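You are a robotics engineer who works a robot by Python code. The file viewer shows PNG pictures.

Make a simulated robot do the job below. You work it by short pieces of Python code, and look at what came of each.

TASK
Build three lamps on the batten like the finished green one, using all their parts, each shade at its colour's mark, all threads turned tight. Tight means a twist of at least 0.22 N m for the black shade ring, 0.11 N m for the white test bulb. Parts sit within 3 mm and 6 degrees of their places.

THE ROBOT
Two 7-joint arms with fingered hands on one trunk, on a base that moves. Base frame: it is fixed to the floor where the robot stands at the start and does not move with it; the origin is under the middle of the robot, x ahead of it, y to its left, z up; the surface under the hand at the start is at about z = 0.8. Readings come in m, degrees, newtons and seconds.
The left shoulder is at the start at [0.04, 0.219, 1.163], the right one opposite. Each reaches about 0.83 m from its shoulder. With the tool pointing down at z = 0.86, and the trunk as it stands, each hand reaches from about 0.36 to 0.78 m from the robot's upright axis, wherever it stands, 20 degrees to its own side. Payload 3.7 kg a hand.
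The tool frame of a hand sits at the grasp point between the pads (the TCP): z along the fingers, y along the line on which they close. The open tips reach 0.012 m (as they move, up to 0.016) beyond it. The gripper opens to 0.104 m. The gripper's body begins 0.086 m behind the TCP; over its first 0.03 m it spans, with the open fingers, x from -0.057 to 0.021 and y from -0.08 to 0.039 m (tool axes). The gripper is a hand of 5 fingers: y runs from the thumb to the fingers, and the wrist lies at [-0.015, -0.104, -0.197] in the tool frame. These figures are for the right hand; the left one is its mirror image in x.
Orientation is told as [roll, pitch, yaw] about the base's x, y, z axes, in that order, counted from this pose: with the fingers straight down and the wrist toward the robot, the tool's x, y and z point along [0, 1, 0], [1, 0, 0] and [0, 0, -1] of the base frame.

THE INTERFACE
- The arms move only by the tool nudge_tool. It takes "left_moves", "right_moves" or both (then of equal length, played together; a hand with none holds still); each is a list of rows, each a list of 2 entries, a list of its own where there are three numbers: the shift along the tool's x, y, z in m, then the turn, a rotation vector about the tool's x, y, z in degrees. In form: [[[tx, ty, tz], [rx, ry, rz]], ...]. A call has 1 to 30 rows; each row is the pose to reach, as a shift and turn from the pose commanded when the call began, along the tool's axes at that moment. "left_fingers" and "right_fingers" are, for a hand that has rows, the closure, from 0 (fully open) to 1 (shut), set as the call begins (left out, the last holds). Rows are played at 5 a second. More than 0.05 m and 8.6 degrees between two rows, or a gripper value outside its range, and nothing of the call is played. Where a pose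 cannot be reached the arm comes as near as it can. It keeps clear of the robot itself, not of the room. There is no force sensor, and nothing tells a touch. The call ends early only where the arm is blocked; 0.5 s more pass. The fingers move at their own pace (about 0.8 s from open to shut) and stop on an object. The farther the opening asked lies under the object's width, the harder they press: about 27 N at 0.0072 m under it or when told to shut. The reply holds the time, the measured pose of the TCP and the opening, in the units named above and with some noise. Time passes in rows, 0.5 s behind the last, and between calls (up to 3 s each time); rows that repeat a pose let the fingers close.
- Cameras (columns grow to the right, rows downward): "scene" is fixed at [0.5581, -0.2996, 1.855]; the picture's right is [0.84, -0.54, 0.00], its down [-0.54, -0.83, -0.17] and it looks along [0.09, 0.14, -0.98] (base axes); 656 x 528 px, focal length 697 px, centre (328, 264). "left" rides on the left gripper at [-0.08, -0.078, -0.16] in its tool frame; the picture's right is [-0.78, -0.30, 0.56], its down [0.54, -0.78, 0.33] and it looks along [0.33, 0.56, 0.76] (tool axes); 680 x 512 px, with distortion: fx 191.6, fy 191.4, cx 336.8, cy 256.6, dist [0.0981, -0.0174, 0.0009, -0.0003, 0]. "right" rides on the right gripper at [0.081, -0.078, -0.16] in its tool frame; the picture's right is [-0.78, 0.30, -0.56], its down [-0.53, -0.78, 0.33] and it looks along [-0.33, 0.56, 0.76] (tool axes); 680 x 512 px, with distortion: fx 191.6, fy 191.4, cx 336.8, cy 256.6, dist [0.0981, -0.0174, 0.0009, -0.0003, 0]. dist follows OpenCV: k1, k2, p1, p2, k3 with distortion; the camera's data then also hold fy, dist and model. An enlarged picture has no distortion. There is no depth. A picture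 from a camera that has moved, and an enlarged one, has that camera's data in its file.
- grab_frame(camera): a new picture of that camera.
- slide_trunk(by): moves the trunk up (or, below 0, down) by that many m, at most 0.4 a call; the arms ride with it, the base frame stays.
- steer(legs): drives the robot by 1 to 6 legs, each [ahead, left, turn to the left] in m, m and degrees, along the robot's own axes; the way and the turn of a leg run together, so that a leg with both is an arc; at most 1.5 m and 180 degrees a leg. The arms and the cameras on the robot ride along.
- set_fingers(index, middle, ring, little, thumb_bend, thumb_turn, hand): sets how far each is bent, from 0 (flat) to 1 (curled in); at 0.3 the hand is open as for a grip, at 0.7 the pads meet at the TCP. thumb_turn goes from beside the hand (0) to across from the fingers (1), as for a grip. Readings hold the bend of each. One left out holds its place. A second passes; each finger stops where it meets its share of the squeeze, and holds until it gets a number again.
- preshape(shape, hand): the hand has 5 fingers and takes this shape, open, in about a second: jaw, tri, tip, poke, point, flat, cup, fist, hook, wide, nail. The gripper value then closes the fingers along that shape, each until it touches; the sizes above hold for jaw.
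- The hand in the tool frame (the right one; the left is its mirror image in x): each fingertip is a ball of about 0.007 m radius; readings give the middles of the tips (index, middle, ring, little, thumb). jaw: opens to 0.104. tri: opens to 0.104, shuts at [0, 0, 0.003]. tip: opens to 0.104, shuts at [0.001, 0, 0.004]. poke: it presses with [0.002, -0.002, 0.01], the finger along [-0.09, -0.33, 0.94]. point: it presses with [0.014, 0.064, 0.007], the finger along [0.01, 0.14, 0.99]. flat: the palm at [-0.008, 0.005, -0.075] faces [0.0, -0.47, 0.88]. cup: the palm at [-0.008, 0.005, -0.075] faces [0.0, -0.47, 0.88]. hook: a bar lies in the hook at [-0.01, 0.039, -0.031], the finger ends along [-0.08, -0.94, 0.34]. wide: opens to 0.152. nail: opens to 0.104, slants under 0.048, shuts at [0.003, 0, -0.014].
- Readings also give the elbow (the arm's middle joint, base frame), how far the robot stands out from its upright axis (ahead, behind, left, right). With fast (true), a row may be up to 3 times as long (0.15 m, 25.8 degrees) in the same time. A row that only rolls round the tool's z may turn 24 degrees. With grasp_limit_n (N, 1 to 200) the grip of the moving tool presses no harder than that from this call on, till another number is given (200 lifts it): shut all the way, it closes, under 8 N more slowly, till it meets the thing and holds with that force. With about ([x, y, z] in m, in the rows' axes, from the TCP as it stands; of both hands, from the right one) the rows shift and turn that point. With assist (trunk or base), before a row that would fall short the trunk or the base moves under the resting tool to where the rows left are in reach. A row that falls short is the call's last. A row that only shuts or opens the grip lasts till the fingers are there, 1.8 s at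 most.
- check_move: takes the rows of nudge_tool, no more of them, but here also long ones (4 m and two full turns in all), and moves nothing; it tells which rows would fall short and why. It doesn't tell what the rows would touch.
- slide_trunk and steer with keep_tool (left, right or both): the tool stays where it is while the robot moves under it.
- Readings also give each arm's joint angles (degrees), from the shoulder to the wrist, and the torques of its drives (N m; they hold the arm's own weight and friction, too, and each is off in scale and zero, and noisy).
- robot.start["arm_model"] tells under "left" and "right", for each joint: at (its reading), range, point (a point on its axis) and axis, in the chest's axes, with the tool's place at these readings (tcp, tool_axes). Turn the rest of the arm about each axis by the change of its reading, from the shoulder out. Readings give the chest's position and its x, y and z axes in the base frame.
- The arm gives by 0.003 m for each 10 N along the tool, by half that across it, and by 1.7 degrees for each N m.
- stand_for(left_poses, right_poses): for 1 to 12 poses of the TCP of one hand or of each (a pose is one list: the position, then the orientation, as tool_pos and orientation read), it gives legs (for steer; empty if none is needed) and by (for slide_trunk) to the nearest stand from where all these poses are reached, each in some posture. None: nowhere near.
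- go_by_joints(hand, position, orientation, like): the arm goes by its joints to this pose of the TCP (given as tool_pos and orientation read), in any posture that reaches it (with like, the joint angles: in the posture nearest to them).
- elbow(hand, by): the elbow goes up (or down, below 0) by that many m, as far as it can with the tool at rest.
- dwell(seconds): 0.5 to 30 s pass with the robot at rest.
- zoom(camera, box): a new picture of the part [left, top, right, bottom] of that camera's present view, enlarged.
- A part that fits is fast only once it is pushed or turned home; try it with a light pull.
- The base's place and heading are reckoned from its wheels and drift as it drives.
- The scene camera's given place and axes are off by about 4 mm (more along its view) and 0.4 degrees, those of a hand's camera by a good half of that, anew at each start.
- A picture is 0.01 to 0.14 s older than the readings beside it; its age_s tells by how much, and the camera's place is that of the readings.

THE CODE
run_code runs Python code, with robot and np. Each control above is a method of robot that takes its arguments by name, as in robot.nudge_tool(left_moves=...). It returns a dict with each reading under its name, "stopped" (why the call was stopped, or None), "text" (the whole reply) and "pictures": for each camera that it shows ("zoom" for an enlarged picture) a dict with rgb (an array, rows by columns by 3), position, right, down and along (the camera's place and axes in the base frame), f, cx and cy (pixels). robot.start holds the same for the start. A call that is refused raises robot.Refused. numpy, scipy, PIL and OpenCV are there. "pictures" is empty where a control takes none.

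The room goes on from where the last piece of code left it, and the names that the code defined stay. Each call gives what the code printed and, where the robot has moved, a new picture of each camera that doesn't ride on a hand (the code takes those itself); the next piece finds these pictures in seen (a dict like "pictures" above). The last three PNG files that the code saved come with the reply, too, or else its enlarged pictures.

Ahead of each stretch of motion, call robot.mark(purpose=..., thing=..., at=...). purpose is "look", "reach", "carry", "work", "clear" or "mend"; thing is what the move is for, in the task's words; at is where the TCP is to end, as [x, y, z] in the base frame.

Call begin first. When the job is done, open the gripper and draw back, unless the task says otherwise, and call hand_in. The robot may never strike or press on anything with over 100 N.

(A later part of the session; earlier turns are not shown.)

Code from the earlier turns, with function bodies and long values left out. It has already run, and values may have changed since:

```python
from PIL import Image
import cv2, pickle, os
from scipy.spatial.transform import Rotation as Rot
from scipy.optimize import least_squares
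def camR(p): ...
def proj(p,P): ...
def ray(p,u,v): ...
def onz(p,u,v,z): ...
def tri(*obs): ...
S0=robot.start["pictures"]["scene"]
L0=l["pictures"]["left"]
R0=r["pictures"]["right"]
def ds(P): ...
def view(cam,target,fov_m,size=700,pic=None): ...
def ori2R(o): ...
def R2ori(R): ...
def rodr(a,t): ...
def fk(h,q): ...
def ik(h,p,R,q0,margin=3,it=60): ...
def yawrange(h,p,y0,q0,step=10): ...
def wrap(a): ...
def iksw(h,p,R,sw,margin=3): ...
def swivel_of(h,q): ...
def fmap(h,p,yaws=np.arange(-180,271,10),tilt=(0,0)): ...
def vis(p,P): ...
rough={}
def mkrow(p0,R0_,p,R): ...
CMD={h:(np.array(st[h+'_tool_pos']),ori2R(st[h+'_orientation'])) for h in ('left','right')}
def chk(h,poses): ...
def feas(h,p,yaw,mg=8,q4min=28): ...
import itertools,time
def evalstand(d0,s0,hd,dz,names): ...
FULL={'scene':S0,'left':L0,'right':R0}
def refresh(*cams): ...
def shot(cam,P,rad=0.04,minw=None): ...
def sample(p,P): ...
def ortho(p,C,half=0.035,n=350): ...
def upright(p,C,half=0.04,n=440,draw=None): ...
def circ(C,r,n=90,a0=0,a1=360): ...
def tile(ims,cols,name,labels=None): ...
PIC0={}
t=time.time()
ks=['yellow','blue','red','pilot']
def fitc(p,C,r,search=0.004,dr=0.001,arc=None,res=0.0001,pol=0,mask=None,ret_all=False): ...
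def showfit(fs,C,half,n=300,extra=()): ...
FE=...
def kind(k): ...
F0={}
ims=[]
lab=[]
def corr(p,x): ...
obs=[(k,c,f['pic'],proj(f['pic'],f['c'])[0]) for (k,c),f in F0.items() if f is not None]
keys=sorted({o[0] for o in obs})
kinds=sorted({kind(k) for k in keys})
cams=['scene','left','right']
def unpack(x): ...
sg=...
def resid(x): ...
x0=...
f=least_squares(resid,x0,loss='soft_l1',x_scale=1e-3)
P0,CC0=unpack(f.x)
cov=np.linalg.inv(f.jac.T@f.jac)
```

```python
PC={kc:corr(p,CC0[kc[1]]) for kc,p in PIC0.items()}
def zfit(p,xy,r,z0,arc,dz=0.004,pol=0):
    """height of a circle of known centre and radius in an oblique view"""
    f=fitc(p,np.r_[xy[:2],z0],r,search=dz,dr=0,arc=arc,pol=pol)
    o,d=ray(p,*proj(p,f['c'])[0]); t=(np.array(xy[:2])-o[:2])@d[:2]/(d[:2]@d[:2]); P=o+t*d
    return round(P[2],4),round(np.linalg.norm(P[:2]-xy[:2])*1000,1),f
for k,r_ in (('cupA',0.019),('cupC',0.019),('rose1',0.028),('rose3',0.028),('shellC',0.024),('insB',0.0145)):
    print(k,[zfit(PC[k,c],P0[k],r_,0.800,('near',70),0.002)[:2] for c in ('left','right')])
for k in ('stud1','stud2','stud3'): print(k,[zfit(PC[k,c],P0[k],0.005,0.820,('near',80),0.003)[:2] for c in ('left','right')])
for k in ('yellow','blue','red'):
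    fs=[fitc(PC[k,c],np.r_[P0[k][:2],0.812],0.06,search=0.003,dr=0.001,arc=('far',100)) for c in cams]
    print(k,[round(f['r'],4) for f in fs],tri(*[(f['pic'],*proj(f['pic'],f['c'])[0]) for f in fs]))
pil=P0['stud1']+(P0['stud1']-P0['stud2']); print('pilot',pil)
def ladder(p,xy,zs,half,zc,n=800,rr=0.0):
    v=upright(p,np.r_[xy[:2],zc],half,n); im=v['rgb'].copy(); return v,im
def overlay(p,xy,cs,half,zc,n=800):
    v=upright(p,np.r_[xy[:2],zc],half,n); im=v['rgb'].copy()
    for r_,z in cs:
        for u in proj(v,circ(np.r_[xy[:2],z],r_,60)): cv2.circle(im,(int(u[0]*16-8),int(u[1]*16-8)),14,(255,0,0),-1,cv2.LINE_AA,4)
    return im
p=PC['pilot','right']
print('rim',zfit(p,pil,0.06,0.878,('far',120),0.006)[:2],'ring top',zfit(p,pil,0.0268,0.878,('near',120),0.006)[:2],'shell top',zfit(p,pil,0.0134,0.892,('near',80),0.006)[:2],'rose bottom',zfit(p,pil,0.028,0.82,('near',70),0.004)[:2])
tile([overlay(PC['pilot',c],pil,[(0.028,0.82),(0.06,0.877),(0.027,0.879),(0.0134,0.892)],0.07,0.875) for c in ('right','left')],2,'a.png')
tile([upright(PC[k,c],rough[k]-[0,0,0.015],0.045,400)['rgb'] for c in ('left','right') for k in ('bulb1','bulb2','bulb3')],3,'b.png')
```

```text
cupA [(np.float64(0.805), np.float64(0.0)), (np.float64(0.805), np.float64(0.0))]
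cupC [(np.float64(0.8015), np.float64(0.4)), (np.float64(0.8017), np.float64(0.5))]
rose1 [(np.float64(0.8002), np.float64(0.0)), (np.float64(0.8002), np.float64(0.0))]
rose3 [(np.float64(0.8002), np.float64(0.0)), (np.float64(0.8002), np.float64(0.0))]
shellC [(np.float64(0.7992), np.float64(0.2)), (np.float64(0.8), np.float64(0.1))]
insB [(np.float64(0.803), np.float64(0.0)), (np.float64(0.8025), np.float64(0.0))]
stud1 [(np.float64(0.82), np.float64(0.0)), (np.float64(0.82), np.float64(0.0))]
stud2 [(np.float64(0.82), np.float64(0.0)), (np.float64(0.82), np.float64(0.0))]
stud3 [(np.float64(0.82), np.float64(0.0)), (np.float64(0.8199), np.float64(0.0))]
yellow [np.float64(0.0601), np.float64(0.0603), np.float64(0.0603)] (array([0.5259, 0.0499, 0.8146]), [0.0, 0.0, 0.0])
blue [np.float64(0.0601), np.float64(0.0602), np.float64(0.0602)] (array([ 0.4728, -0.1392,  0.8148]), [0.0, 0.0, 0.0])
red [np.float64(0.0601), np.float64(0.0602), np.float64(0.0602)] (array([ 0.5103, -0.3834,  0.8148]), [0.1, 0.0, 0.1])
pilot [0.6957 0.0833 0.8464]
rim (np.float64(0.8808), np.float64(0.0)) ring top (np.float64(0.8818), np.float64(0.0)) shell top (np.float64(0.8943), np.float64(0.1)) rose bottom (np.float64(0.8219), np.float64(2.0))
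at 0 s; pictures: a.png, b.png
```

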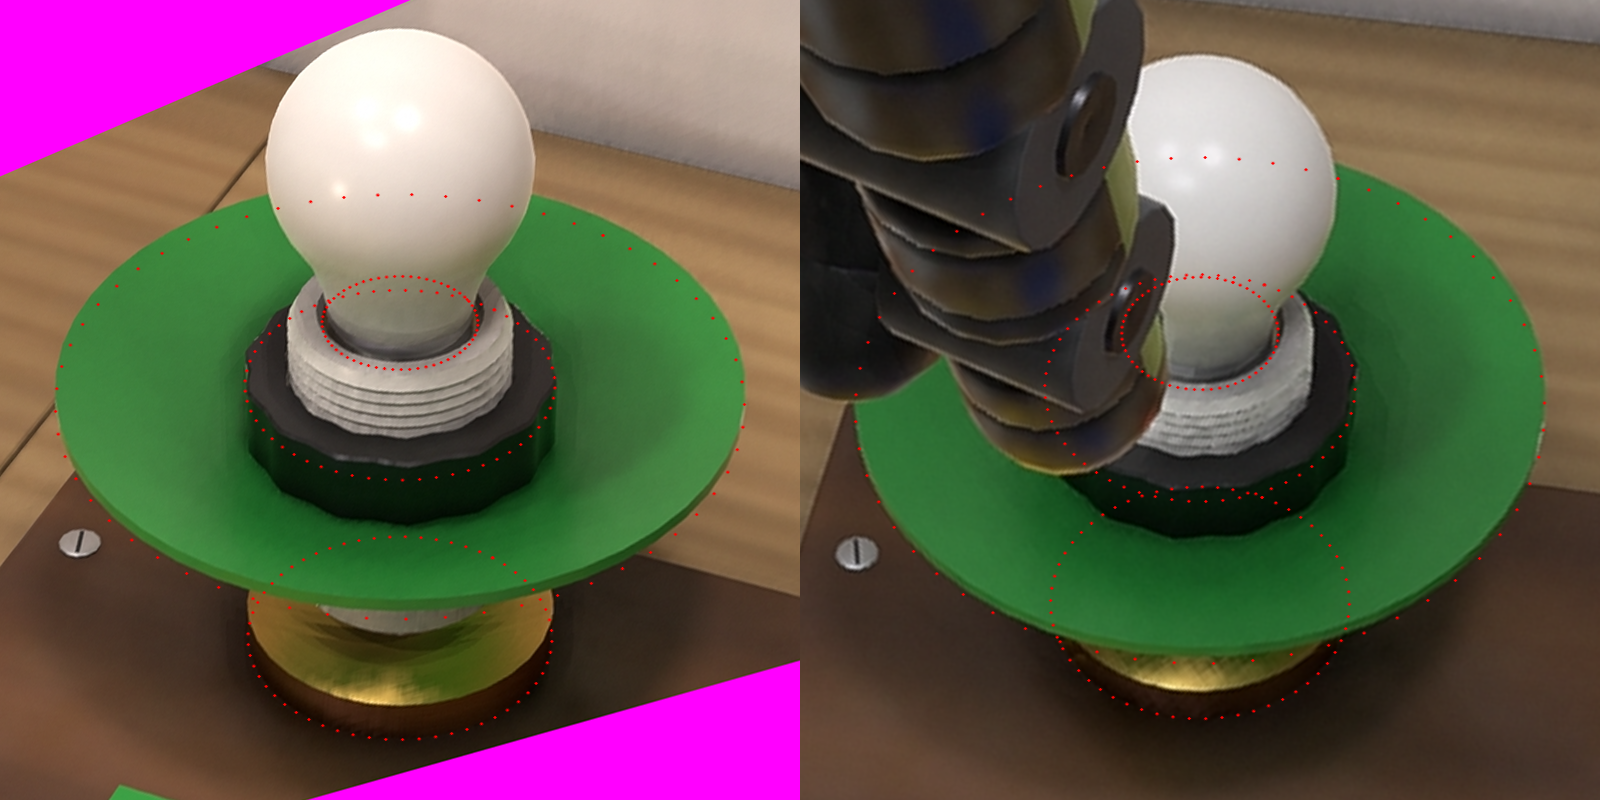

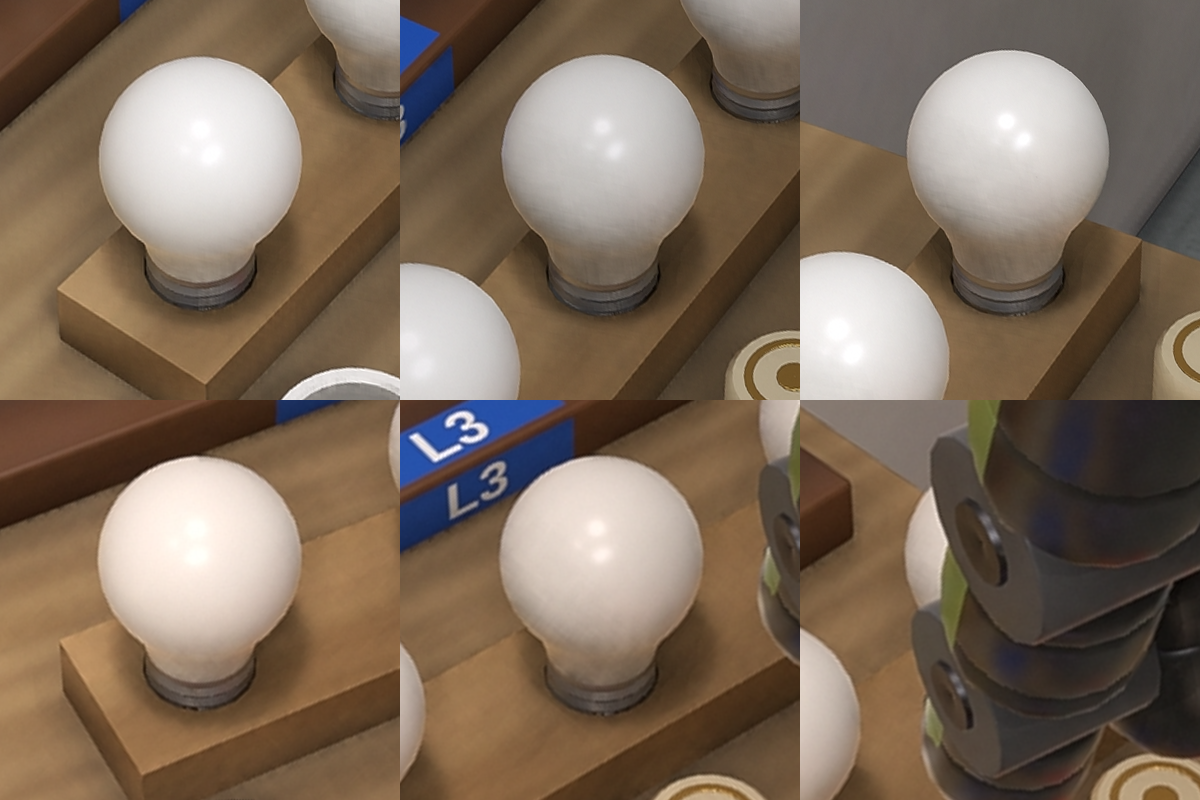

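```python
def fits(p,C,r=0.0228,search=0.006,arc=(0,110),dr=0.0006):
    v=upright(p,C,r+search+0.006,500); D=np.linalg.norm(np.array(C)-p['position'])
    fk_=dict(position=np.array([0,0,D]),right=np.array([0,-1.,0]),down=np.array([-1.,0,0]),along=np.array([0,0,-1.]),f=v['f'],cx=v['cx'],cy=v['cy'],rgb=v['rgb'])
    f=fitc(fk_,[0,0,0],r,search=search,dr=dr,arc=arc)
    return dict(pic=v,uvc=proj(fk_,f['c'])[0],r=f['r'],rms=f['rms'],uv=f['uv'],D=D)
for k,C in (('bulb1',rough['bulb1']),('bulb2',rough['bulb2']),('bulb3',rough['bulb3']),('pilot',np.r_[pil[:2],0.93])):
    cs=['scene','left','right'] if k in('bulb1','bulb2') else (['scene','left'] if k=='bulb3' else ['scene','right'])
    fs=[fits(PC[k,c],C) for c in cs]; P,e=tri(*[(f['pic'],*f['uvc']) for f in fs]); print(k,P,e,[round(f['r'],4) for f in fs],ds(P))
    P0[k if k!='pilot' else 'pbulb']=P
Sc,Lc,Rc=corr(S0,CC0['scene']),corr(L0,CC0['left']),corr(R0,CC0['right'])
za=corr(robot.zoom(camera='right',box=[320,0,440,100])['pictures']['zoom'],CC0['right'])
zb=corr(robot.zoom(camera='left',box=[230,60,350,160])['pictures']['zoom'],CC0['left'])
zc=corr(robot.zoom(camera='scene',box=[520,90,656,290])['pictures']['zoom'],CC0['scene'])
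```

```text
bulb1 [ 0.6487 -0.2969  0.8581] [0.0, 0.0, 0.0] [np.float64(0.0224), np.float64(0.0224), np.float64(0.0224)] [ 0.544 -0.461  0.858]
bulb2 [ 0.669  -0.368   0.8583] [0.0, 0.0, 0.0] [np.float64(0.0224), np.float64(0.0224), np.float64(0.0224)] [ 0.545 -0.535  0.858]
bulb3 [ 0.6893 -0.4391  0.8583] [0.0, 0.0] [np.float64(0.0224), np.float64(0.0224)] [ 0.545 -0.609  0.858]
pilot [0.6959 0.0834 0.9247] [0.0, 0.0] [np.float64(0.0223), np.float64(0.0223)] [ 0.693 -0.108  0.925]
at 0 s; pictures: 138_zoom.png, 139_zoom.png, 140_zoom.png
```

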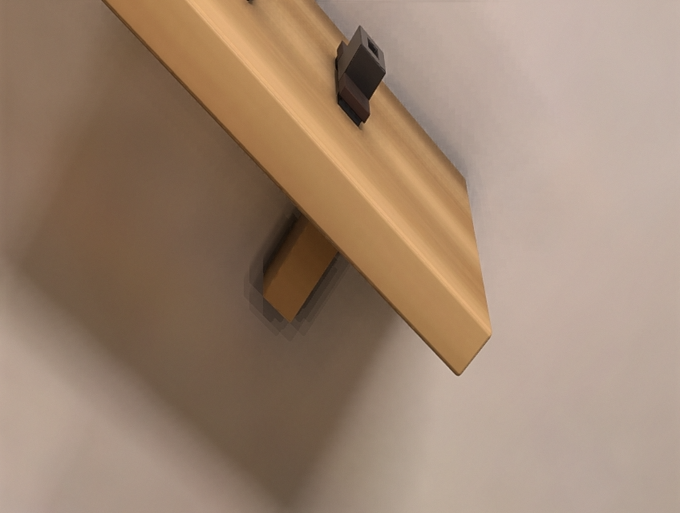

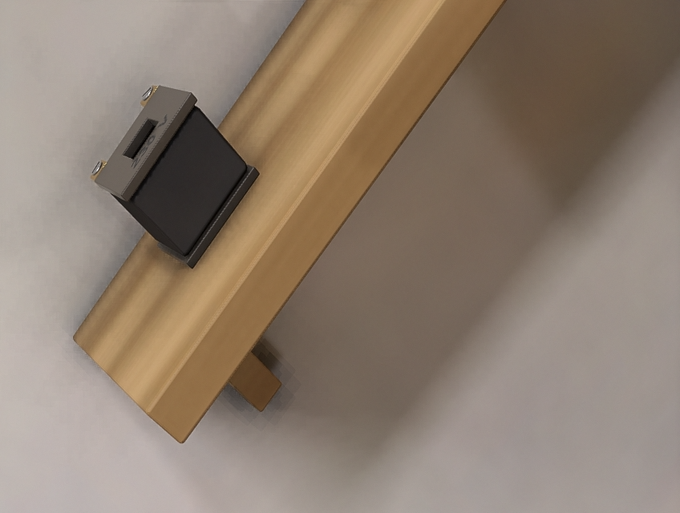

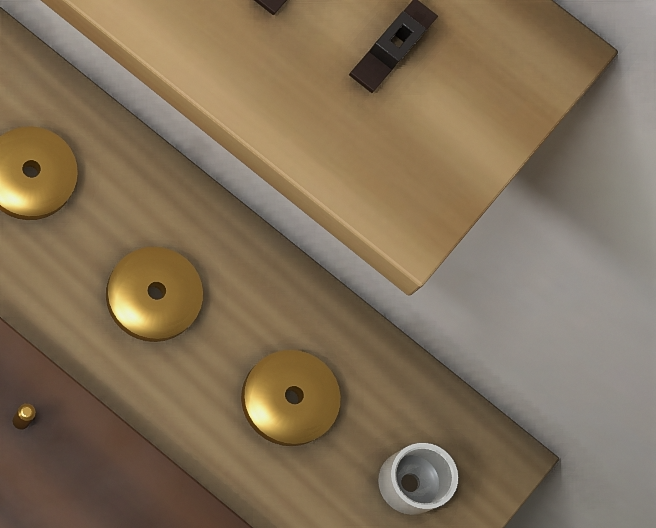

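```python
e=(P0['stud1']-P0['stud3']); e/=np.linalg.norm(e); eS=e; eD=np.array([e[1],-e[0],0]); TH=np.degrees(np.arctan2(eD[1],eD[0])); print(TH)
def ds(P): return np.round([P@eD,P@eS,P[2]],4)
def fromds(d,s,z): return d*eD+s*eS+np.array([0,0,z])
for n,a,b in (('top front',(491,334),(420,288)),('bottom front',(459,376),(411,295)),('top wall',(467,180),(618,51))):
    P,e_=tri((za,*a),(zc,*b)); print(n,ds(P),e_)
print('table back corner',ds(onz(zc,559,459,0.8)),ds(onz(zc,0,7,0.8)))
def ond(p,u,v,d):
    o,r_=ray(p,u,v); return o+r_*(d-o@eD)/(r_@eD)
print('bracket R',ds(ond(za,290,321,0.875)),ds(ond(za,263,293,0.875)),'bracket L',ds(ond(zb,262,411,0.875)),ds(ond(zb,281,383,0.875)),'left end',ds(ond(zb,183,443,0.757)))
for k,v in P0.items(): print(k,ds(v))
```

```text
15.985772916130209
top front [ 0.7568 -0.5021  1.1592] [0.2, 0.2]
bottom front [ 0.7585 -0.5028  1.1443] [0.1, 0.1]
top wall [ 0.8859 -0.5025  1.1598] [0.5, 0.5]
table back corner [ 0.8851 -0.6574  0.8   ] [ 0.8855 -0.232   0.8   ]
bracket R [ 0.875  -0.4724  1.0882] [ 0.875  -0.4566  1.0885] bracket L [ 0.875  -0.1967  1.0873] [ 0.875  -0.2117  1.0879] left end [ 0.757  -0.1644  1.1445]
blue [ 0.4162 -0.264   0.8022]
cupA [ 0.4578 -0.3675  0.8272]
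cupB [ 0.4818 -0.4423  0.8272]
cupC [ 0.8158 -0.6001  0.8272]
insA [ 0.3837 -0.1564  0.8342]
insB [ 0.4836 -0.5234  0.8342]
insC [ 0.4824 -0.5998  0.8342]
red [ 0.3849 -0.509   0.8022]
ringA [ 0.3919 -0.0827  0.8143]
ringB [ 0.3748 -0.3884  0.8143]
ringC [ 0.8145 -0.0853  0.8143]
rose1 [ 0.8147 -0.3139  0.812 ]
rose2 [ 0.8057 -0.417   0.812 ]
rose3 [ 0.8095 -0.5166  0.812 ]
shellA [ 0.5328 -0.248   0.8331]
shellB [ 0.5383 -0.3697  0.8331]
shellC [ 0.8265 -0.213   0.8331]
stud1 [ 0.6917 -0.2594  0.8464]
stud2 [ 0.6916 -0.4072  0.8464]
stud3 [ 0.6917 -0.5551  0.8464]
yellow [ 0.5193 -0.0969  0.8022]
bulb1 [ 0.5419 -0.4641  0.8581]
bulb2 [ 0.5418 -0.538   0.8583]
bulb3 [ 0.5418 -0.612   0.8583]
pbulb [ 0.692  -0.1115  0.9247]
at 0 s; pictures: none, as the robot has not moved
```

```python
def rel(k,d0,s0,dz,z=None):
    d,s_,zz=ds(P0[k]); return np.array([d-d0,s_-s0,(z or zz)-1.163-dz])
def showq(p,yaws,sws=(40,70)):
    for y in yaws:
        s='  yaw %4d '%y
        for sw in sws:
            o=iksw('right',p,ori2R([0,0,y]),[sw])
            if o is None: s+=' --'; continue
            q=o[0][0]; s+=' | sw%d '%sw+str(np.round(q[1]).astype(int))+str(np.round(q[0][4:]).astype(int))
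        print(s)
d0,s0,dz=0.18,-0.08,-0.05
for k,z,ys in (('rose1',.818,(-45,)),('rose3',.818,(-45,)),('cupC',.825,(-45,)),('ringC',.818,(-45,-30)),('shellC',.83,(-45,)),('stud1',.88,(-90,-45,0,45,90,135)),('stud2',.88,(-90,-45,0,45,90,135)),('stud3',.88,(-90,-45,0,45,90)),('cupA',.825,(-45,0,45,90)),('cupB',.825,(-45,0,45,90)),('insB',.83,(-45,0,45,90)),('insC',.83,(-45,0,45,90)),('shellA',.83,(-45,0,45)),('shellB',.83,(-45,0,45)),('yellow',.81,(-45,0,45,90)),('bulb2',.86,(-45,0,45,90))):
    print(k,rel(k,d0,s0,dz,z)); showq(rel(k,d0,s0,dz,z),ys)
```

```text
rose1 [ 0.6347 -0.2339 -0.295 ]
  yaw  -45  | sw40 [  53   17  -38   70 -174   94 -113][  6 -94  67] | sw70 [  68   26  -69   70 -149   89  -96][ 31 -89  84]
rose3 [ 0.6295 -0.4366 -0.295 ]
  yaw  -45  | sw40 [  50   33  -24   64 -167   80 -132][ 13 -80  48] | sw70 [  63   44  -58   64 -145   73 -117][ 35 -73  63]
cupC [ 0.6358 -0.5201 -0.288 ]
  yaw  -45  | sw40 [  57   36  -24   48 -162   70 -142][ 18 -70  38] | sw70 [  67   45  -58   48 -139   64 -130][ 41 -64  50]
ringC [ 0.6345 -0.0053 -0.295 ]
  yaw  -45  | sw40 [  66  -14  -50   38 -177   92  -97][  3 -92  83] | sw70 [  74  -10  -77   38 -149   89  -87][ 31 -89  93]
  yaw  -30  | sw40 [  61   -8  -50   52 -175   89 -109][  5 -89  71] | sw70 [  73   -2  -77   52 -149   85  -96][ 31 -85  84]
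shellC [ 0.6465 -0.133  -0.283 ]
  yaw  -45  | sw40 [  60    4  -45   59 -176   96 -106][  4 -96  74] | sw70 [  72   11  -73   59 -149   91  -92][ 31 -91  88]
stud1 [ 0.5117 -0.1794 -0.233 ]
  yaw  -90  | sw40 [  56   10  -43   84 -173  140  -68][   7 -140  112] | sw70 [  73   21  -71   84 -132  130  -42][  48 -130  138]
  yaw  -45  | sw40 [  47   19  -40  105 -173  123 -106][   7 -123   74] | sw70 [  68   33  -68  105 -144  114  -80][  36 -114  100]
  yaw    0  | sw40 [  40   29  -30  113 -153   99 -143][ 27 -99  37] | sw70 [  62   46  -61  113 -137   84 -122][ 43 -84  58]
  yaw   45  | sw40 [  41   33  -23  102 -122   88  170][ 58 -88 -10] | sw70 [  60   51  -57  102 -106   66  179][ 74 -66  -1]
  yaw   90  | sw40 [ 52  30 -28  80 -99 100 122][  81 -100  -58] | sw70 [ 68  43 -62  80 -77  80 121][103 -80 -59]
  yaw  135  | sw40 [  65   19  -36   55 -100  121   78][  80 -121 -102] | sw70 [ 76  27 -67  55 -73 107  77][ 107 -107 -103]
stud2 [ 0.5116 -0.3272 -0.233 ]
  yaw  -90  | sw40 [  50   26  -31   90 -176  133  -85][   4 -133   95] | sw70 [  68   40  -63   90 -139  124  -59][  41 -124  121]
  yaw  -45  | sw40 [  38   34  -22  108 -168  112 -120][  12 -112   60] | sw70 [  58   53  -55  108 -144  102  -97][  36 -102   83]
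  yaw    0  | sw40 [  30   41   -9  108 -141   91 -162][ 39 -91  18] | sw70 [  46   62  -41  108 -127   73 -144][ 53 -73  36]
  yaw   45  | sw40 [  36   44   -9   91 -111   90  149][ 69 -90 -31] | sw70 [ 51  62 -42  91 -91  68 153][ 89 -68 -27]
  yaw   90  | sw40 [ 53  40 -21  66 -97 108 103][  83 -108  -77] | sw70 [ 67  52 -57  66 -72  91 101][108 -91 -79]
  yaw  135  | sw40 [  69   29  -32   41 -109  128   55][  71 -128 -125] | sw70 [ 78  36 -65  41 -80 117  56][ 100 -117 -124]
stud3 [ 0.5117 -0.4751 -0.233 ]
  yaw  -90  | sw40 [  46   38  -19   83 -176  118  -99][   4 -118   81] | sw70 [  62   54  -54   83 -144  111  -78][  36 -111  102]
  yaw  -45  | sw40 [  31   45   -5   97 -160   98 -136][ 20 -98  44] | sw70 [  45   65  -37   97 -140   86 -116][ 40 -86  64]
  yaw    0  | sw40 [  27   50    5   90 -130   83  177][ 50 -83  -3] | sw70 [  33   70  -23   90 -112   65 -171][ 68 -65   9]
  yaw   45  | sw40 [  43   52   -6   65 -104   92  125][ 76 -92 -55] | sw70 [ 55  66 -42  65 -79  75 125][101 -75 -55]
  yaw   90  | sw40 [  77   41  -32   18 -107  111   67][  73 -111 -113] | sw70 [ 81  44 -64  18 -77 106  67][ 103 -106 -113]
cupA [ 0.2778 -0.2875 -0.288 ]
  yaw  -45  | sw40 [  -6   37  -13  154  179  122 -111][  -1 -122   69] | sw70 [  13   62  -39  154 -161  117  -77][  19 -117  103]
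  yaw    0  | sw40 [ -24   29   21  153 -148   92 -163][ 32 -92  17] | sw70 [ -37   55   18  153 -147   76 -138][ 33 -76  42]
  yaw   45  | sw40 [ -19   32   30  139 -111   95  152][ 69 -95 -28] | sw70 [ -38   56   31  139 -105   67  161][ 75 -67 -19]
  yaw   90  | sw40 [ -4  39  19 124 -93 111 119][  87 -111  -61] | sw70 [-14  64  11 124 -81  83 117][ 99 -83 -63]
cupB [ 0.3018 -0.3623 -0.288 ]
  yaw  -45  | sw40 [ -14   34   12  146 -171  110 -126][   9 -110   54] | sw70 [ -19   61    4  146 -157  101  -96][  23 -101   84]
  yaw    0  | sw40 [ -22   30   35  141 -136   90 -175][ 44 -90   5] | sw70 [ -43   53   36  141 -132   68 -155][ 48 -68  25]
  yaw   45  | sw40 [ -15   36   37  125 -105   97  141][ 75 -97 -39] | sw70 [-38  57  38 125 -93  70 145][ 87 -70 -35]
  yaw   90  | sw40 [  0  43  23 110 -92 115 107][  88 -115  -73] | sw70 [-13  65  16 110 -76  90 105][104 -90 -75]
insB [ 0.3036 -0.4434 -0.283 ]
  yaw  -45  | sw40 [ -17   33   31  138 -160  101 -139][  20 -101   41] | sw70 [ -37   57   32  138 -149   89 -113][ 31 -89  67]
  yaw    0  | sw40 [ -21   33   46  128 -125   89  172][ 55 -89  -8] | sw70 [ -47   51   49  128 -118   65 -173][ 62 -65   7]
  yaw   45  | sw40 [ -14   41   44  111 -100  100  130][  80 -100  -50] | sw70 [-40  58  46 111 -84  75 131][ 96 -75 -49]
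  yaw   90  | sw40 [  2  48  28  95 -93 121  94][  87 -121  -86] | sw70 [-14  67  21  95 -74  98  92][106 -98 -88]
insC [ 0.3024 -0.5198 -0.283 ]
  yaw  -45  | sw40 [ -18   35   42  126 -153   94 -150][ 27 -94  30] | sw70 [ -43   54   45  126 -143   79 -126][ 37 -79  54]
  yaw    0  | sw40 [ -20   38   53  114 -119   87  161][ 61 -87 -19] | sw70 [ -48   52   55  114 -107   63  172][ 73 -63  -8]
  yaw   45  | sw40 [-11  47  47  94 -99 102 118][  81 -102  -62] | sw70 [-38  62  48  94 -79  80 117][101 -80 -63]
  yaw   90  | sw40 [  8  53  29  78 -98 124  80][  82 -124 -100] | sw70 [ -7  70  18  78 -76 105  79][ 104 -105 -101]
shellA [ 0.3528 -0.168  -0.283 ]
  yaw  -45  | sw40 [  29   25  -49  135 -179  136  -92][   1 -136   88] | sw70 [  57   37  -77  135 -145  127  -56][  35 -127  124]
  yaw    0  | sw40 [  14   34  -30  144 -164  105 -134][  16 -105   46] | sw70 [  42   54  -62  144 -153   94 -106][ 27 -94  74]
  yaw   45  | sw40 [   9   37  -11  136 -129   90  177][ 51 -90  -3] | sw70 [  26   61  -38  136 -123   66 -165][ 57 -66  15]
shellB [ 0.3583 -0.2897 -0.283 ]
  yaw  -45  | sw40 [  10   36  -17  139 -175  121 -112][   5 -121   68] | sw70 [  31   59  -46  139 -153  113  -81][  27 -113   99]
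  yaw    0  | sw40 [  -5   37    8  140 -148   94 -157][ 32 -94  23] | sw70 [  -6   64   -5  140 -142   77 -133][ 38 -77  47]
  yaw   45  | sw40 [  -2   39   15  126 -114   92  155][ 66 -92 -25] | sw70 [  -9   65    6  126 -103   65  164][ 77 -65 -16]
yellow [ 0.3393 -0.0169 -0.303 ]
  yaw  -45  | sw40 [  40    3  -70  116 -176  141  -72][   4 -141  108] | sw70 [  64    7  -90  116 -137  130  -37][  43 -130  143]
  yaw    0  | sw40 [  34   16  -66  131 -176  115 -112][   4 -115   68] | sw70 [  61   21  -89  131 -155  108  -82][  25 -108   98]
  yaw   45  | sw40 [  27   25  -50  132 -151   89 -157][ 29 -89  23] | sw70 [  55   37  -79  132 -144   74 -133][ 36 -74  47]
  yaw   90  | sw40 [  32   24  -42  119 -116   88  153][ 64 -88 -27] | sw70 [  56   38  -72  119 -105   63  163][ 75 -63 -17]
bulb2 [ 0.3618 -0.458  -0.253 ]
  yaw  -45  | sw40 [  -3   42   23  128 -158  105 -137][  22 -105   43] | sw70 [ -19   66   21  128 -143   91 -112][ 37 -91  68]
  yaw    0  | sw40 [ -10   43   38  120 -125   90  177][ 55 -90  -3] | sw70 [ -36   63   42  120 -114   67 -169][ 66 -67  11]
  yaw   45  | sw40 [   0   49   33  101 -100   99  132][ 80 -99 -48] | sw70 [-24  68  33 101 -82  75 132][ 98 -75 -48]
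  yaw   90  | sw40 [ 20  53  14  82 -93 120  94][  87 -120  -86] | sw70 [ 17  71  -7  82 -72 100  91][ 108 -100  -89]
at 0 s; pictures: none, as the robot has not moved
```

```python
from scipy.spatial.transform import Slerp
LAST={'r':robot.start}
def meas(h='right',r=None):
    r=r or LAST['r']; return np.array(r[h+'_tool_pos']),ori2R(r[h+'_orientation'])
def path(p0,R0_,wps,vmax=0.045,wmax=8.0,vend=0.012,acc=0.016,blend=0.04,vstart=None):
    """rows (p,R) through waypoints [(p,R)], corners rounded, eased at both ends"""
    P=[np.array(p0,float)]+[np.array(w[0],float) for w in wps]; Rs=[R0_]+[w[1] for w in wps]
    k=vmax/wmax
    seg=[max(np.linalg.norm(P[i+1]-P[i]),k*np.degrees(Rot.from_matrix(Rs[i].T@Rs[i+1]).magnitude()),1e-6) for i in range(len(wps))]
    S=np.r_[0,np.cumsum(seg)]; sl=Slerp(S,Rot.from_matrix(np.array(Rs))); P=np.array(P)
    lin=lambda s: np.array([np.interp(s,S,P[:,j]) for j in range(3)])
    def pos(s):
        for i in range(1,len(S)-1):
            b=min(blend,0.5*seg[i-1],0.5*seg[i])
            if abs(s-S[i])<b:
                t=(s-S[i]+b)/(2*b); return (1-t)**2*lin(S[i]-b)+2*t*(1-t)*P[i]+t*t*lin(S[i]+b)
        return lin(s)
    L=S[-1]; vs=vstart or acc
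    for n in range(1,200):
        v=np.minimum(np.minimum(vs+acc*np.arange(n),vend+acc*np.arange(n)[::-1]),vmax)
        if v.sum()>=L-1e-9: break
    ss=np.cumsum(v)*L/v.sum(); ss[-1]=L
    return [(pos(s),sl(min(s,L)).as_matrix()) for s in ss]
def W(p,yaw,roll=0,pitch=0): return (np.array(p,float),ori2R([roll,pitch,yaw]))
def check(h,poses):
    o=robot.check_move(**{h+'_moves':[mkrow(*CMD[h],p,R) for p,R in poses]}); return o['text'].split('\n')[0]
def status(r,h='right'):
    p,R=meas(h,r); c=CMD[h]
    print('t=%.1f'%r['time'],h,'pos',p,'ori',np.round(R2ori(R),1),'err mm',np.round((p-c[0])*1000,1),'deg',np.round(Rot.from_matrix(R@c[1].T).as_rotvec(degrees=True),2),'open',r[h+'_opening'],'q',r[h+'_joint angles'],'chest z',r['chest position'][2],('STOPPED '+str(r['stopped'])) if r['stopped'] else '')
def play(poses,h='right',quiet=False,**kw):
    if 'fingers' in kw: kw[h+'_fingers']=kw.pop('fingers')
    for i in range(0,len(poses),30):
        ch=poses[i:i+30]
        r=robot.nudge_tool(**{h+'_moves':[mkrow(*CMD[h],p,R) for p,R in ch]},**kw); LAST['r']=r
        CMD[h]=(np.array(ch[-1][0]),ch[-1][1])
        if r['stopped'] or 'short' in r['text']:
            print('!!!',r['text']); raise RuntimeError('stopped or short')
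    if not quiet: status(r,h)
    return r
def go(wps,h='right',pk={},**kw): return play(path(*CMD[h],wps,**pk),h,**kw)
pl=path(*CMD['left'],[W([0.25,0.33,1.03],-15)]); print(len(pl),check('left',pl))
```

```text
11 left hand would fall short: row 6, 7, 8, 9, 10, 11 (row 6: joint 4 at its end (1 is at the shoulder); short by 0.023 m and 1.0 degrees; the last pose is in reach with the trunk moved by -0.1 m; with assist the robot looks for a place from which the rows are in reach)
at 0 s; pictures: scene
```

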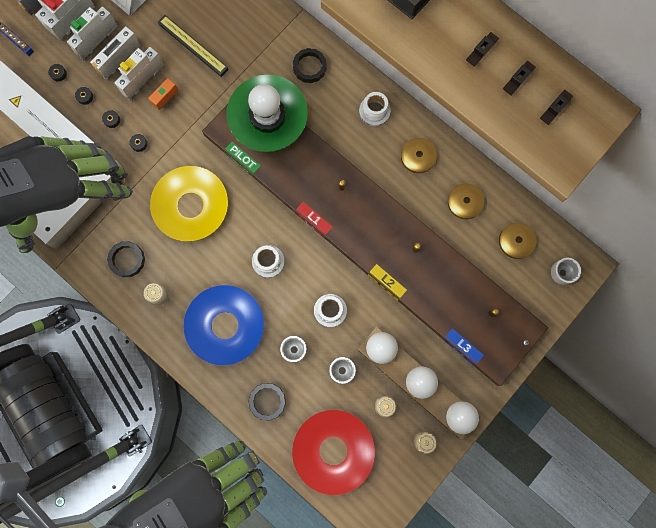

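```python
pl=path(*CMD['left'],[W([0.38,0.2,1.09],-35),W([0.21,0.33,1.03],-70)],blend=0.12); c=check('left',pl); print(len(pl),c)
if 'short' not in c:
    robot.mark(purpose="clear",thing="left hand, out of the way of the lamps",at=[0.21,0.33,1.03])
    r=play(pl,'left'); print(r['text']); refresh('left')
    Image.fromarray(FULL['left']['rgb']).resize((1360,1024),Image.LANCZOS).save('a.png')
```

```text
12 every row is in reach
t=3.0 left pos [0.209  0.3302 1.029 ] ori [  0.1  -0.2 -70.1] err mm [-1.   0.2 -1. ] deg [-0.15 -0.16 -0.1 ] open 0.1035 q [93.1, 117.1, -75.9, 135.5, 129.6, -78.6, -50.4] chest z 1.1608 
time: 3.0
left_tool_pos: [0.209, 0.3302, 1.029]
left_orientation: [0.1, -0.2, -70.1]
left_opening: 0.1035
left_shape: jaw
left_bend: [0.3, 0.3, 0.3, 0.3, 0.3, 0.97]
left_fingertips: [[-0.0059, 0.0582, 0.0027], [0.0111, 0.0594, 0.0041], [0.0281, 0.0597, 0.0], [0.0432, 0.057, -0.0195], [0.0007, -0.0585, 0.0014]]
left_joint angles: [93.1, 117.1, -75.9, 135.5, 129.6, -78.6, -50.4]
left_joint torques: [-0.16, -0.58, 3.96, -2.09, 0.52, 0.59, 0.24]
left_elbow: [-0.0864, 0.5107, 1.1578]
right_tool_pos: [0.3825, -0.3055, 1.1058]
right_orientation: [0.1, 0.0, -0.1]
right_opening: 0.1035
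right_shape: jaw
right_bend: [0.3, 0.3, 0.3, 0.3, 0.3, 0.97]
right_fingertips: [[0.0051, 0.058, 0.0028], [-0.0111, 0.0589, 0.0043], [-0.0274, 0.0588, -0.0005], [-0.0425, 0.0572, -0.0185], [0.0004, -0.0593, 0.0028]]
right_joint angles: [-4.2, 107.5, 28.0, 129.7, -89.0, 70.5, -130.3]
right_joint torques: [6.56, 10.88, 4.84, -2.66, -0.62, -0.64, 0.15]
right_elbow: [0.0643, -0.5173, 1.2625]
left joints allow a turn about the tool's z of: [90.0, -20.0]
trunk travel left (down, up): [-0.4, 0.071]
robot x, y, heading: [-0.0004, -0.0033, -0.1]
stands out: [0.459, 0.347, 0.575, 0.594]
chest position: [-0.0, -0.0005, 1.1608]
chest axes: [[1.0, 0.0, 0.0004], [0.0, 1.0, -0.0002], [-0.0004, 0.0002, 1.0]]
at 3 s; pictures: scene, a.png
```

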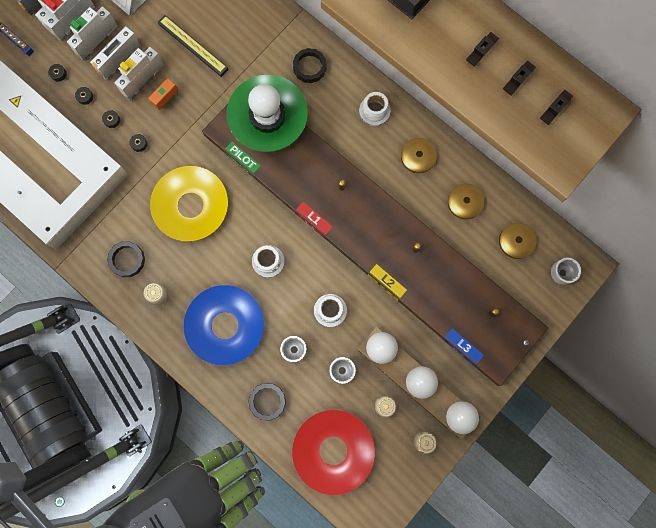

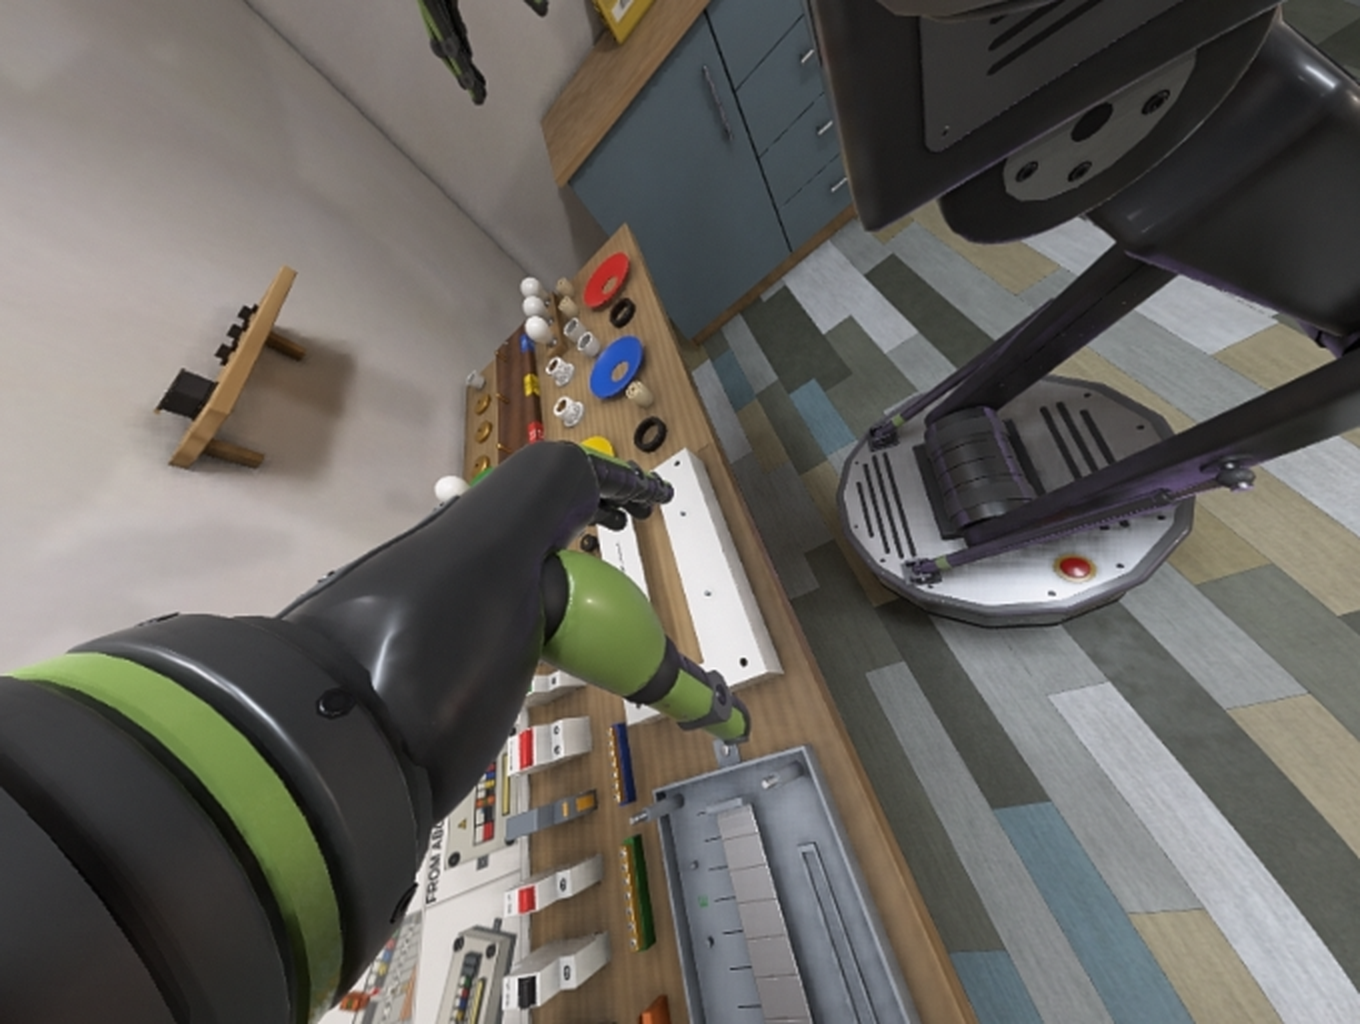

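```python
Lp=corr(FULL['left'],CC0['left'])
o,d=ray(Lp,432,115)
for y in (0.14,0.1,0.06): print('torso corner',o+d*(y-o[1])/d[1])
for uv in ((350,177),(385,275),(420,365)): print('floor seen to',ds(onz(Lp,*uv,0)),ds(onz(Lp,*uv,0.3)))
print('cabinet foot',ds(onz(Lp,349,171,0)),ds(onz(Lp,425,108,0)))
print('base front',onz(Lp,420,250,0.25),onz(Lp,420,250,0.15))
tgt=fromds(0.18,-0.08,0); print(tgt,TH)
```

```text
torso corner [0.0946 0.14   1.0078]
torso corner [0.0926 0.1    0.9773]
torso corner [0.0906 0.06   0.9467]
floor seen to [ 0.4237 -1.1815  0.    ] [ 0.3687 -0.7993  0.3   ]
floor seen to [ 0.487 -0.167 -0.   ] [ 0.4161 -0.0409  0.3   ]
floor seen to [0.5136 0.3446 0.    ] [0.436  0.3415 0.3   ]
cabinet foot [ 0.4093 -1.258   0.    ] [-0.2999 -1.2569  0.    ]
base front [ 0.2412 -0.0332  0.25  ] [ 0.2556 -0.0768  0.15  ]
[ 0.1951 -0.0273  0.    ] 15.985772916130209
at 3 s; pictures: none, as the robot has not moved
```

```python
pT=np.array([0.42,-0.28,1.04]); o=iksw('right',pT-[0,0,1.162],ori2R([0,0,-10]),[55]); print(o[0][0],o[1][0])
like=[q for q,m in zip(o[0][0],o[1][0]) if q[1]<90 and q[5]<0][0]; print(like)
robot.mark(purpose="reach",thing="brass rose for L1",at=pT.tolist())
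r=robot.go_by_joints(hand='right',position=pT.tolist(),orientation=[0,0,-10],like=[float(x) for x in like]); LAST['r']=r
CMD['right']=W(pT,-10); status(r); print(r['text'])
```

```text
[[  50.0399   55.6529  -23.537   130.6323   55.4111 -110.3676   54.2001]
 [  50.0399   55.6529  -23.537   130.6323 -124.5889  110.3676 -125.7999]
 [-129.9601  124.3471  156.463   130.6323   55.4111 -110.3676   54.2001]
 [-129.9601  124.3471  156.463   130.6323 -124.5889  110.3676 -125.7999]] [  4.6324   4.6324 -63.9601 -63.9601]
[  50.0399   55.6529  -23.537   130.6323   55.4111 -110.3676   54.2001]
t=8.4 right pos [ 0.4201 -0.2798  1.0397] ori [ -0.1  -0.2 -10.2] err mm [ 0.1  0.2 -0.3] deg [-0.13 -0.18 -0.2 ] open 0.1037 q [53.2, 59.0, -28.4, 131.1, 57.5, -107.2, 57.1] chest z 1.163 
time: 8.4
left_tool_pos: [0.2092, 0.3306, 1.0287]
left_orientation: [0.1, -0.1, -70.1]
left_opening: 0.1035
left_shape: jaw
left_bend: [0.3, 0.3, 0.3, 0.3, 0.3, 0.97]
left_fingertips: [[-0.0059, 0.0582, 0.0027], [0.0111, 0.0594, 0.0041], [0.0281, 0.0597, 0.0], [0.0432, 0.057, -0.0195], [0.0007, -0.0585, 0.0014]]
left_joint angles: [94.1, 117.2, -77.1, 135.6, 129.0, -78.7, -50.3]
left_joint torques: [0.59, -0.52, 3.47, -1.86, 0.62, 0.67, 0.1]
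left_elbow: [-0.0864, 0.5107, 1.1578]
right_tool_pos: [0.4201, -0.2798, 1.0397]
right_orientation: [-0.1, -0.2, -10.2]
right_opening: 0.1037
right_shape: jaw
right_bend: [0.3, 0.3, 0.3, 0.3, 0.3, 0.97]
right_fingertips: [[0.0051, 0.058, 0.0028], [-0.0111, 0.0589, 0.0043], [-0.0274, 0.0588, -0.0005], [-0.0425, 0.0572, -0.0185], [0.0004, -0.0593, 0.0028]]
right_joint angles: [53.2, 59.0, -28.4, 131.1, 57.5, -107.2, 57.1]
right_joint torques: [11.43, 4.94, 4.23, -0.81, -0.76, 0.42, 0.17]
right_elbow: [0.1883, -0.4866, 1.0733]
trunk travel left (down, up): [-0.4, 0.071]
robot x, y, heading: [-0.0004, -0.0033, -0.1]
stands out: [0.495, 0.345, 0.575, 0.564]
chest position: [0.0003, 0.001, 1.163]
chest axes: [[1.0, 0.0, -0.0001], [0.0, 1.0, -0.0004], [0.0001, 0.0004, 1.0]]
at 8 s; pictures: scene
```

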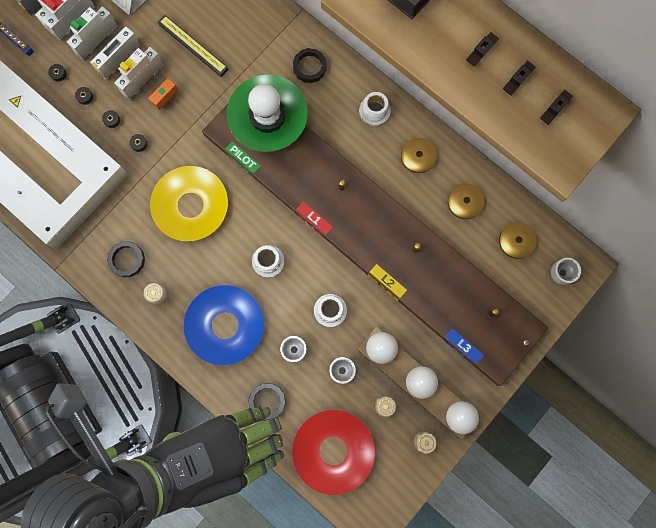

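```python
refresh('scene','right','left')
def sshot(P,rad=0.04): return corr(shot('scene',P,rad),CC0['scene'])
LM={}
RAD={'cup':0.0157,'ins':0.0110,'shell':0.0134,'rose':0.00545,'shade':0.0601}
for k,P in P0.items():
    kd=kind(k) if k!='pbulb' else 'bulb'
    if kd in('cup','ins','shell','rose'): LM[k]=dict(t='c',P=P.copy(),r=RAD[kd],pol=1,arc=None)
    if kd=='shade': LM[k]=dict(t='c',P=np.r_[P[:2],0.8147],r=0.0602,pol=0,arc=('far',100))
    if kd=='bulb': LM[k]=dict(t='s',P=P.copy(),r=0.0224)
    if kd=='stud': LM[k]=dict(t='c',P=np.r_[P[:2],0.820],r=0.005,pol=0,arc=('near',80),weak=1)
ims=[]
for k,uv in (('labP',(243,157)),('lab1',(314,218)),('lab2',(388,281)),('lab3',(465,345))):
    P=onz(Sc,*uv,0.820); z=sshot(P,0.045); T=ortho(z,P,0.035,280)
    g=(np.arange(280)+0.5-140)*0.07/280; X,Y=np.meshgrid(-g,-g,indexing='ij')
    m=((np.abs(X*eD[0]+Y*eD[1])<0.0075)&(np.abs(X*eS[0]+Y*eS[1])<0.029)).astype(np.uint8)
    LM[k]=dict(t='p',P=P,T=T,m=m,r=0.03); ims+= [T,T*m[...,None]]; print(k,ds(P))
P=onz(Sc,526,343,0.8205); f=fitc(sshot(P),P,0.0036,0.003,0.001,pol=-1); print(ds(f['c']),f['r']); LM['screwR']=dict(t='c',P=f['c'],r=f['r'],pol=-1,arc=None)
ims.append(showfit([f],f['c'],0.01,280))
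tile(ims,5,'a.png')
Image.fromarray(FULL['right']['rgb']).resize((1360,1024),Image.LANCZOS).save('b.png')
```

```text
labP [ 0.6283 -0.1114  0.82  ]
lab1 [ 0.6276 -0.2587  0.82  ]
lab2 [ 0.6275 -0.4069  0.82  ]
lab3 [ 0.6292 -0.5548  0.82  ]
[ 0.6916 -0.6211  0.8205] 0.0038373155136314156
at 8 s; pictures: a.png, b.png
```

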